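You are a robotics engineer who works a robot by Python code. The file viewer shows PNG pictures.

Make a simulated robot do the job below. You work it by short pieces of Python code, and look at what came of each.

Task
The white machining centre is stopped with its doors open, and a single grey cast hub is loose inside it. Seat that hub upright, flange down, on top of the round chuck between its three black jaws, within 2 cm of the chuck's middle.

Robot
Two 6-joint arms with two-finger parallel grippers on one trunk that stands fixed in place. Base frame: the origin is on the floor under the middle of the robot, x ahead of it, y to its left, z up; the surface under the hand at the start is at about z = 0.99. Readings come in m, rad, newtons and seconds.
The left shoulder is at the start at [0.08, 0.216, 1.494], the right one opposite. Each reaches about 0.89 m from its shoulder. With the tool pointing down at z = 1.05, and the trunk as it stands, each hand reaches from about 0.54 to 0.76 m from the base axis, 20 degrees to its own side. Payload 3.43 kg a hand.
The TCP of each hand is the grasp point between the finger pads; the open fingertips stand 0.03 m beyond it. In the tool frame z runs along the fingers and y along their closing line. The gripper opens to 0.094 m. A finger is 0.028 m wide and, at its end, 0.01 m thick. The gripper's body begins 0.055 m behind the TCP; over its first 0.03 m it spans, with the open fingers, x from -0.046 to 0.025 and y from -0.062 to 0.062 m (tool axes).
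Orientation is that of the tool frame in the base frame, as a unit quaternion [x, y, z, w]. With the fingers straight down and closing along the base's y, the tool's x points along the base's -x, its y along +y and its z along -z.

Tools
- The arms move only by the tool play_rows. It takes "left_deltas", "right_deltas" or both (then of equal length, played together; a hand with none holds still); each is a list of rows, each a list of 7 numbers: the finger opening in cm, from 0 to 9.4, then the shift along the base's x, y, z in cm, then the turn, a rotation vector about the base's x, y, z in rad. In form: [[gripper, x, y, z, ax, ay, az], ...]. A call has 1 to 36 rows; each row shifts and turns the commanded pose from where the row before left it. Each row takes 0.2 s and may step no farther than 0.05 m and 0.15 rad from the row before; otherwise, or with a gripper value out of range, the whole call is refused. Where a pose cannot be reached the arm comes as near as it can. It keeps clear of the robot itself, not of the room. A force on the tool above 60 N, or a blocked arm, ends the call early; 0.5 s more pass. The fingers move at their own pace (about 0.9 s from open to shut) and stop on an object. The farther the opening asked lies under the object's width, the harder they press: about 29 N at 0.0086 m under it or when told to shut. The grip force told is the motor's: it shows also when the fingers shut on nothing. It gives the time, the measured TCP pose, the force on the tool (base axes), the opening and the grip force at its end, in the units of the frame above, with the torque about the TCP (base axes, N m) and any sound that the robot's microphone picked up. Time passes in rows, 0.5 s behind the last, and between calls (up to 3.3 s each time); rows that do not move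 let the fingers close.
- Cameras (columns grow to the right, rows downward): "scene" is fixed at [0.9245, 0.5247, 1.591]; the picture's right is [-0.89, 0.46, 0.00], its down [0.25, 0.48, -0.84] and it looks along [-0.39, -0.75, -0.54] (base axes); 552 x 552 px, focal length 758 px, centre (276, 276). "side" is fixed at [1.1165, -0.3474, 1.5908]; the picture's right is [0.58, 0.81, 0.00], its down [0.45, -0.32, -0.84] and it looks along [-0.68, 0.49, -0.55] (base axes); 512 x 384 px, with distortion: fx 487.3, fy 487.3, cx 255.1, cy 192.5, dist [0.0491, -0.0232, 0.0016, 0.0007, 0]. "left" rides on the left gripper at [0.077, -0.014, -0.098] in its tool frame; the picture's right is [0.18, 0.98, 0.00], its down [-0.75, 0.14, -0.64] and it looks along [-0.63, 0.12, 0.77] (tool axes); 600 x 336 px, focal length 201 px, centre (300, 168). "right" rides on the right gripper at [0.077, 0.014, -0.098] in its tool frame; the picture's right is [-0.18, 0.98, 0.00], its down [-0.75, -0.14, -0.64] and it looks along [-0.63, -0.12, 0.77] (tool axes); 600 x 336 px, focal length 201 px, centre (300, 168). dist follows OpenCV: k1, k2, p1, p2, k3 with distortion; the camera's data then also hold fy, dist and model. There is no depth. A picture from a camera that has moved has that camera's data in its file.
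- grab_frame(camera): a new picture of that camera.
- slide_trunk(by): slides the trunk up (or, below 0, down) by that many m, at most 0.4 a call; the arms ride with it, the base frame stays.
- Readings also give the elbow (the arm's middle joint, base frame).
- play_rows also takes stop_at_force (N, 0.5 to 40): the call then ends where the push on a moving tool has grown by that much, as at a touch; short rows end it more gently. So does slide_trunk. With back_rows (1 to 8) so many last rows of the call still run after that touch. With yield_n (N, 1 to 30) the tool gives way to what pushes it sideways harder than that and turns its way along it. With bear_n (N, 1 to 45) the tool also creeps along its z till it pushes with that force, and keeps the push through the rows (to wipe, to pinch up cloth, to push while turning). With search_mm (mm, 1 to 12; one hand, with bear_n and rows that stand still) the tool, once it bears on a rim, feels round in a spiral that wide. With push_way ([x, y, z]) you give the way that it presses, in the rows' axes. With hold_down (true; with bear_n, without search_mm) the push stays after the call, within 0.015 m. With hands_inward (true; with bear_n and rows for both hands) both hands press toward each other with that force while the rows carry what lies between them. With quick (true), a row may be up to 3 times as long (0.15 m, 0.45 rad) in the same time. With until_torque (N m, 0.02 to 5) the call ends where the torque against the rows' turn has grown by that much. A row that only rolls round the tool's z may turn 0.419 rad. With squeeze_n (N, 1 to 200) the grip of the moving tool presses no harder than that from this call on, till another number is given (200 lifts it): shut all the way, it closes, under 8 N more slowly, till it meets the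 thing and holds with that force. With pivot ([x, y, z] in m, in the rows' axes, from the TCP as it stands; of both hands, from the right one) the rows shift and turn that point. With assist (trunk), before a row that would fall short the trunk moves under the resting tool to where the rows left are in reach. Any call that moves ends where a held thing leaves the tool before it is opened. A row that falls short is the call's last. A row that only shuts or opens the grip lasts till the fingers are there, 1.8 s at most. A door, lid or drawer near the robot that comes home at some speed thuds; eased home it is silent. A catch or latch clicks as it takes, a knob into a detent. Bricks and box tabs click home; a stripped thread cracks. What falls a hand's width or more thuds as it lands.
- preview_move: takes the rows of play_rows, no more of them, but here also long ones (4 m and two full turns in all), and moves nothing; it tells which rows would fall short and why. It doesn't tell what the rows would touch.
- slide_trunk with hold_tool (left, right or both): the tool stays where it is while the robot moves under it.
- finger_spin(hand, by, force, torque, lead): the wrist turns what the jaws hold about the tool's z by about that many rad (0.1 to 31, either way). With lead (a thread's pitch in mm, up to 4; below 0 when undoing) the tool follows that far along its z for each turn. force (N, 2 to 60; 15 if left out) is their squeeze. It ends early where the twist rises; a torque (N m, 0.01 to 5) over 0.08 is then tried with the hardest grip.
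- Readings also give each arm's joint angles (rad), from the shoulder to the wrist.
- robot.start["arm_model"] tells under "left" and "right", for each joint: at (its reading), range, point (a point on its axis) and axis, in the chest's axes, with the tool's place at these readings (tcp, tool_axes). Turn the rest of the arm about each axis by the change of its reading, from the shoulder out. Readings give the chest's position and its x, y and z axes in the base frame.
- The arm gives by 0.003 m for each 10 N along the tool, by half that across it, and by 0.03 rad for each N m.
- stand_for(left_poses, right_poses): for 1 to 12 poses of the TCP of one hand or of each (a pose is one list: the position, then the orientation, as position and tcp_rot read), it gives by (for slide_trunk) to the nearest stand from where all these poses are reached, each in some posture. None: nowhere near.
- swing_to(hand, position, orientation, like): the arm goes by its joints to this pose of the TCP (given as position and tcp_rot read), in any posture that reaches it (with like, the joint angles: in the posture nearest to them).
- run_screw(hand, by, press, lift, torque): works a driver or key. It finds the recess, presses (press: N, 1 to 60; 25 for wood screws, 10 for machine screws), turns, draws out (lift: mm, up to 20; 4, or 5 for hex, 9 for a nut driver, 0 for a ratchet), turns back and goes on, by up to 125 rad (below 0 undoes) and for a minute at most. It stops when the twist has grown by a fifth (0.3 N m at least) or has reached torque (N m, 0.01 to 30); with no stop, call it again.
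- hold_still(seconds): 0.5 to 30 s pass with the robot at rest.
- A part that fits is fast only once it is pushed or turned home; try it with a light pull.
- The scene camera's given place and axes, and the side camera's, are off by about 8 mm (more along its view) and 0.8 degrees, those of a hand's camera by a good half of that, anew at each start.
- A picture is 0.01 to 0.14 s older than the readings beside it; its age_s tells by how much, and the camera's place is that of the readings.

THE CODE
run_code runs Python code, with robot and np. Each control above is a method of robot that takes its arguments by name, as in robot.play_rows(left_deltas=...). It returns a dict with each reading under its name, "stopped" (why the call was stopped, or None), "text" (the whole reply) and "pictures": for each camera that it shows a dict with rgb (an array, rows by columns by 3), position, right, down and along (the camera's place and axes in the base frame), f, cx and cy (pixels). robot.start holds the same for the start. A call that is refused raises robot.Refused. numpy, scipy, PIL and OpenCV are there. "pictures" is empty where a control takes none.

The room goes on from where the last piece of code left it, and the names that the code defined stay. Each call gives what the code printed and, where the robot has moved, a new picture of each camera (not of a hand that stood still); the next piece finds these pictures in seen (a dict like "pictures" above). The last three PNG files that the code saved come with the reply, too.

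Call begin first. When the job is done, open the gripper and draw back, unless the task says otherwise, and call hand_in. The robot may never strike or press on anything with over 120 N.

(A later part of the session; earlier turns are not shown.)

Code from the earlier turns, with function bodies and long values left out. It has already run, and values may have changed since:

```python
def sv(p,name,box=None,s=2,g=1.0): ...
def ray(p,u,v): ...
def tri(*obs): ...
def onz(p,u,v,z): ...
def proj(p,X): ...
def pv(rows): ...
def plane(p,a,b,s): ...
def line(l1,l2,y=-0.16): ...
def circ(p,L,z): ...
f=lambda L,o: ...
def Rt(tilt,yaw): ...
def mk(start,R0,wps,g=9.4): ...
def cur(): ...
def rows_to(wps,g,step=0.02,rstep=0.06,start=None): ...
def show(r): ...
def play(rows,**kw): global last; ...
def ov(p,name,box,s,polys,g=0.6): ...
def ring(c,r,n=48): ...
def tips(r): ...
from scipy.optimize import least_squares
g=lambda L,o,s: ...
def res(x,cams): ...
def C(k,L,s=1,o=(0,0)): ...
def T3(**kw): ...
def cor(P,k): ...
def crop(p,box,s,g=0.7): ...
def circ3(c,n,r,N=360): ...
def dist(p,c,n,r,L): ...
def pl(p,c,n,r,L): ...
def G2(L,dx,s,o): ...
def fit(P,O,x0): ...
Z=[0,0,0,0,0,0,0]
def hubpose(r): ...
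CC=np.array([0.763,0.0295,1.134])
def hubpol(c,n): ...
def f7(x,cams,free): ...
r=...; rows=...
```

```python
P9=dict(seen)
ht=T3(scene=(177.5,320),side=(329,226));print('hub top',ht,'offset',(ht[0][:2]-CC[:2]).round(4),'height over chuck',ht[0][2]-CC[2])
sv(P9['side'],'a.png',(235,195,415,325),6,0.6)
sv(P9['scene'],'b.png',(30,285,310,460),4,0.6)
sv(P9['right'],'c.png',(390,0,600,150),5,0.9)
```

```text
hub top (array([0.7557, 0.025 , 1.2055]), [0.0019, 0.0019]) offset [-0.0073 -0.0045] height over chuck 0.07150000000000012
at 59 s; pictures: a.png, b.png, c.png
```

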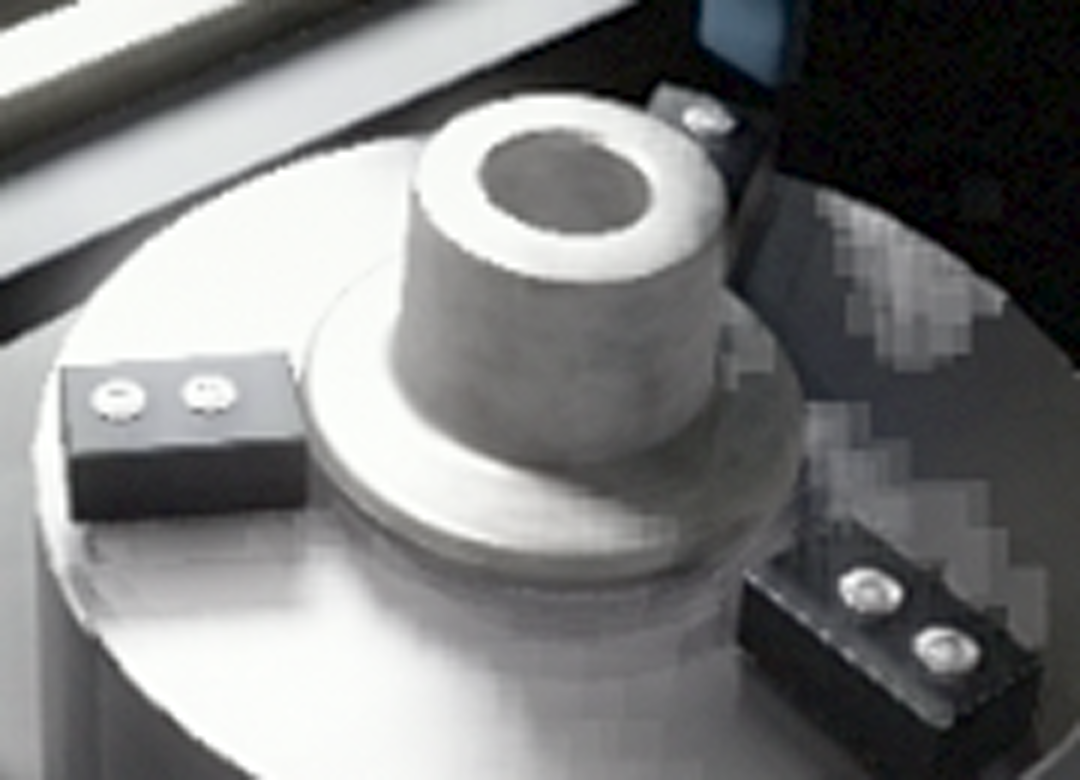

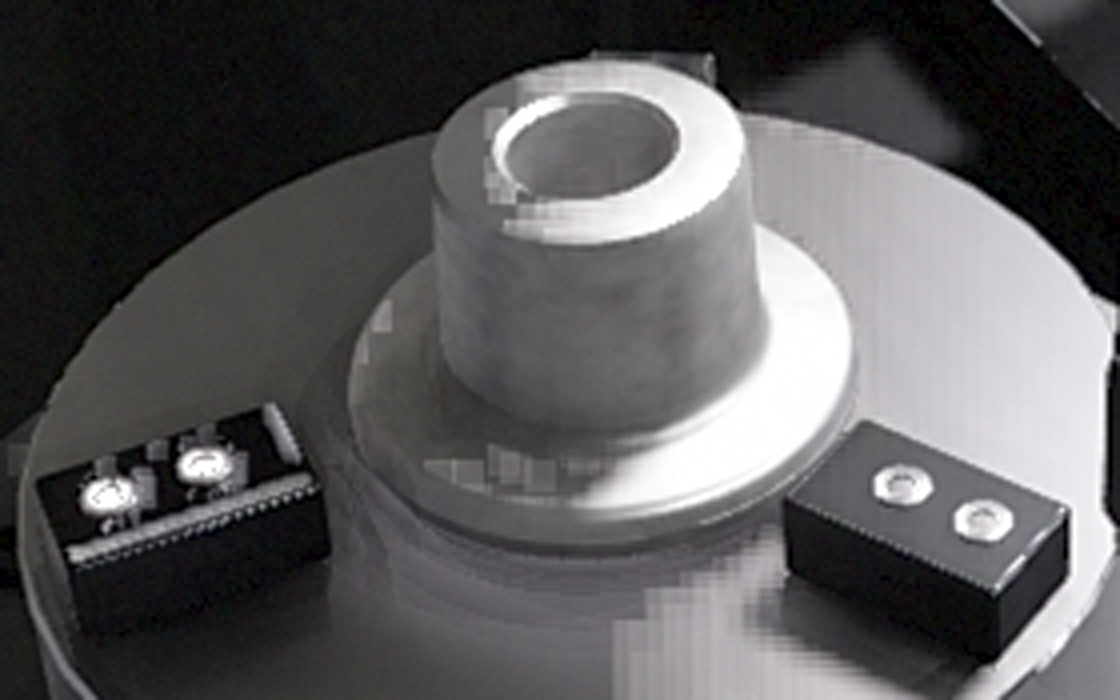

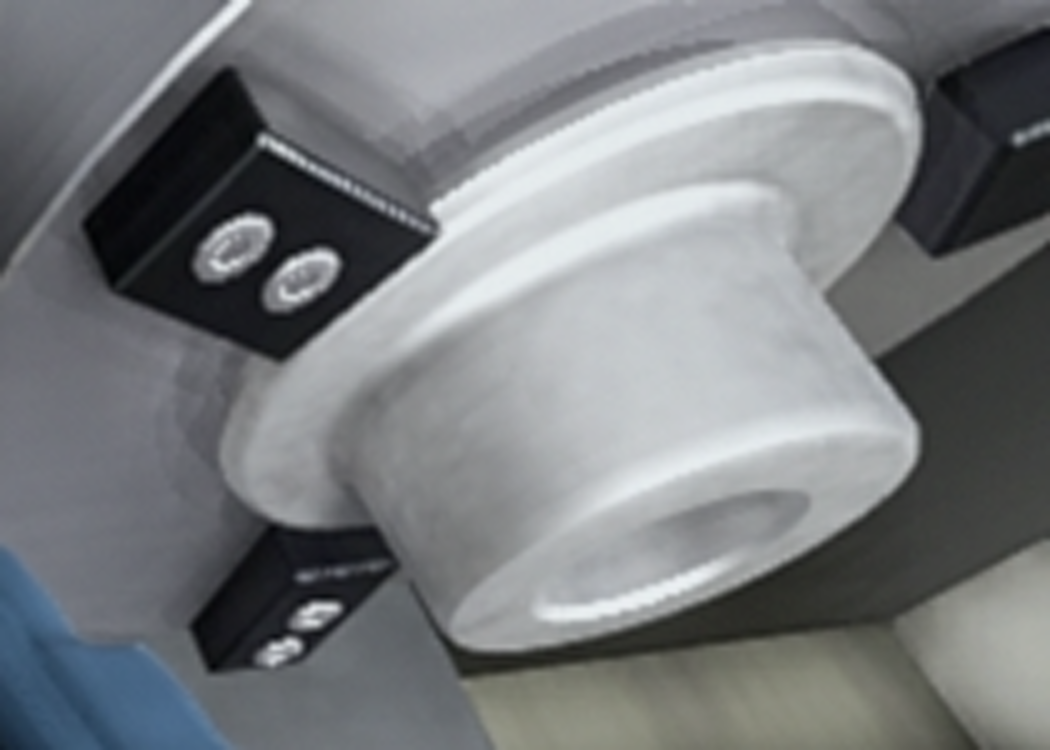

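```python
O9={'side':dict(t=g([(415,180),(440,130),(500,100),(570,92),(650,112),(710,160),(724,210),(680,262),(590,282),(500,265),(440,228)],(235,195),6),
 f=g([(303,380),(320,320),(370,272),(725,288),(780,335),(803,400)],(235,195),6),
 b=g([(330,465),(390,530),(470,568),(570,585),(670,575),(750,530),(795,470)],(235,195),6)),
'scene':dict(t=g([(433,160),(465,100),(530,68),(610,58),(690,78),(742,125),(735,180),(670,228),(580,246),(490,230)],(30,285),4),
 f=g([(348,385),(370,315),(430,255),(760,224),(825,272),(856,340)],(30,285),4),
 b=g([(380,470),(450,522),(560,550),(670,540),(770,495),(840,425)],(30,285),4))}
P7,O7=P9,O9
s=least_squares(f7,[0.757,0.026,1.205,0,0,0.0335,0.057,0.07,0.057,0,0,0],args=(['side','scene'],1));x=s.x
n7=np.array([x[3],x[4],1]);n7/=np.linalg.norm(n7);b=x[:3]-x[7]*n7
print(x.round(4),'tilt',np.degrees(x[3:5]).round(1),'bottom',b.round(4),'off',np.linalg.norm(b[:2]-CC[:2]).round(4))
last=robot.hold_still(seconds=3);show(last)
```

```text
[ 0.7572  0.0256  1.2057  0.0053 -0.0113  0.0334  0.0578  0.0633  0.0563
  0.      0.      0.    ] tilt [ 0.3 -0.6] bottom [0.7569 0.0263 1.1424] off 0.0069
stopped None
  t 61.6
  right_position [0.679, -0.189, 1.2642]
  right_tcp_rot [-0.025, 0.972, 0.009, 0.234]
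  right_ft_force [-0.9, -0.2, -0.7]
  right_wrist_torque [0.0, -0.02, -0.02]
  right_grip_width 0.0941
  right_grasp_force 0.1
  right_joint angles [-0.04, 0.7, 0.0, 1.689, 0.01, -1.915, -0.003]
  right_elbow [0.3383, -0.2067, 1.2394]
  chest position [-0.0006, 0.0005, 1.4937]
['trunk travel left (down, up): [-0.825, 0.015]']
at 62 s; pictures: scene, side
```

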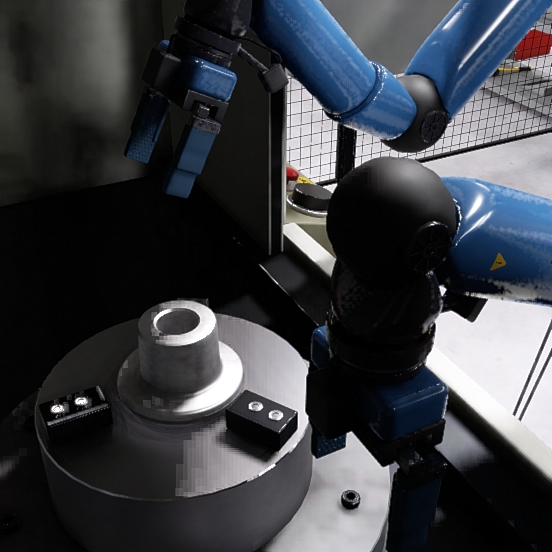

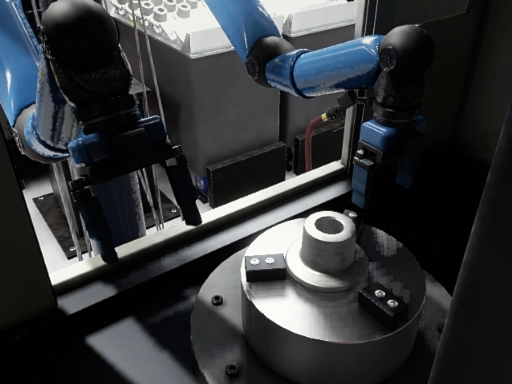

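Request:
hand_in()

```text
Handed in.
```

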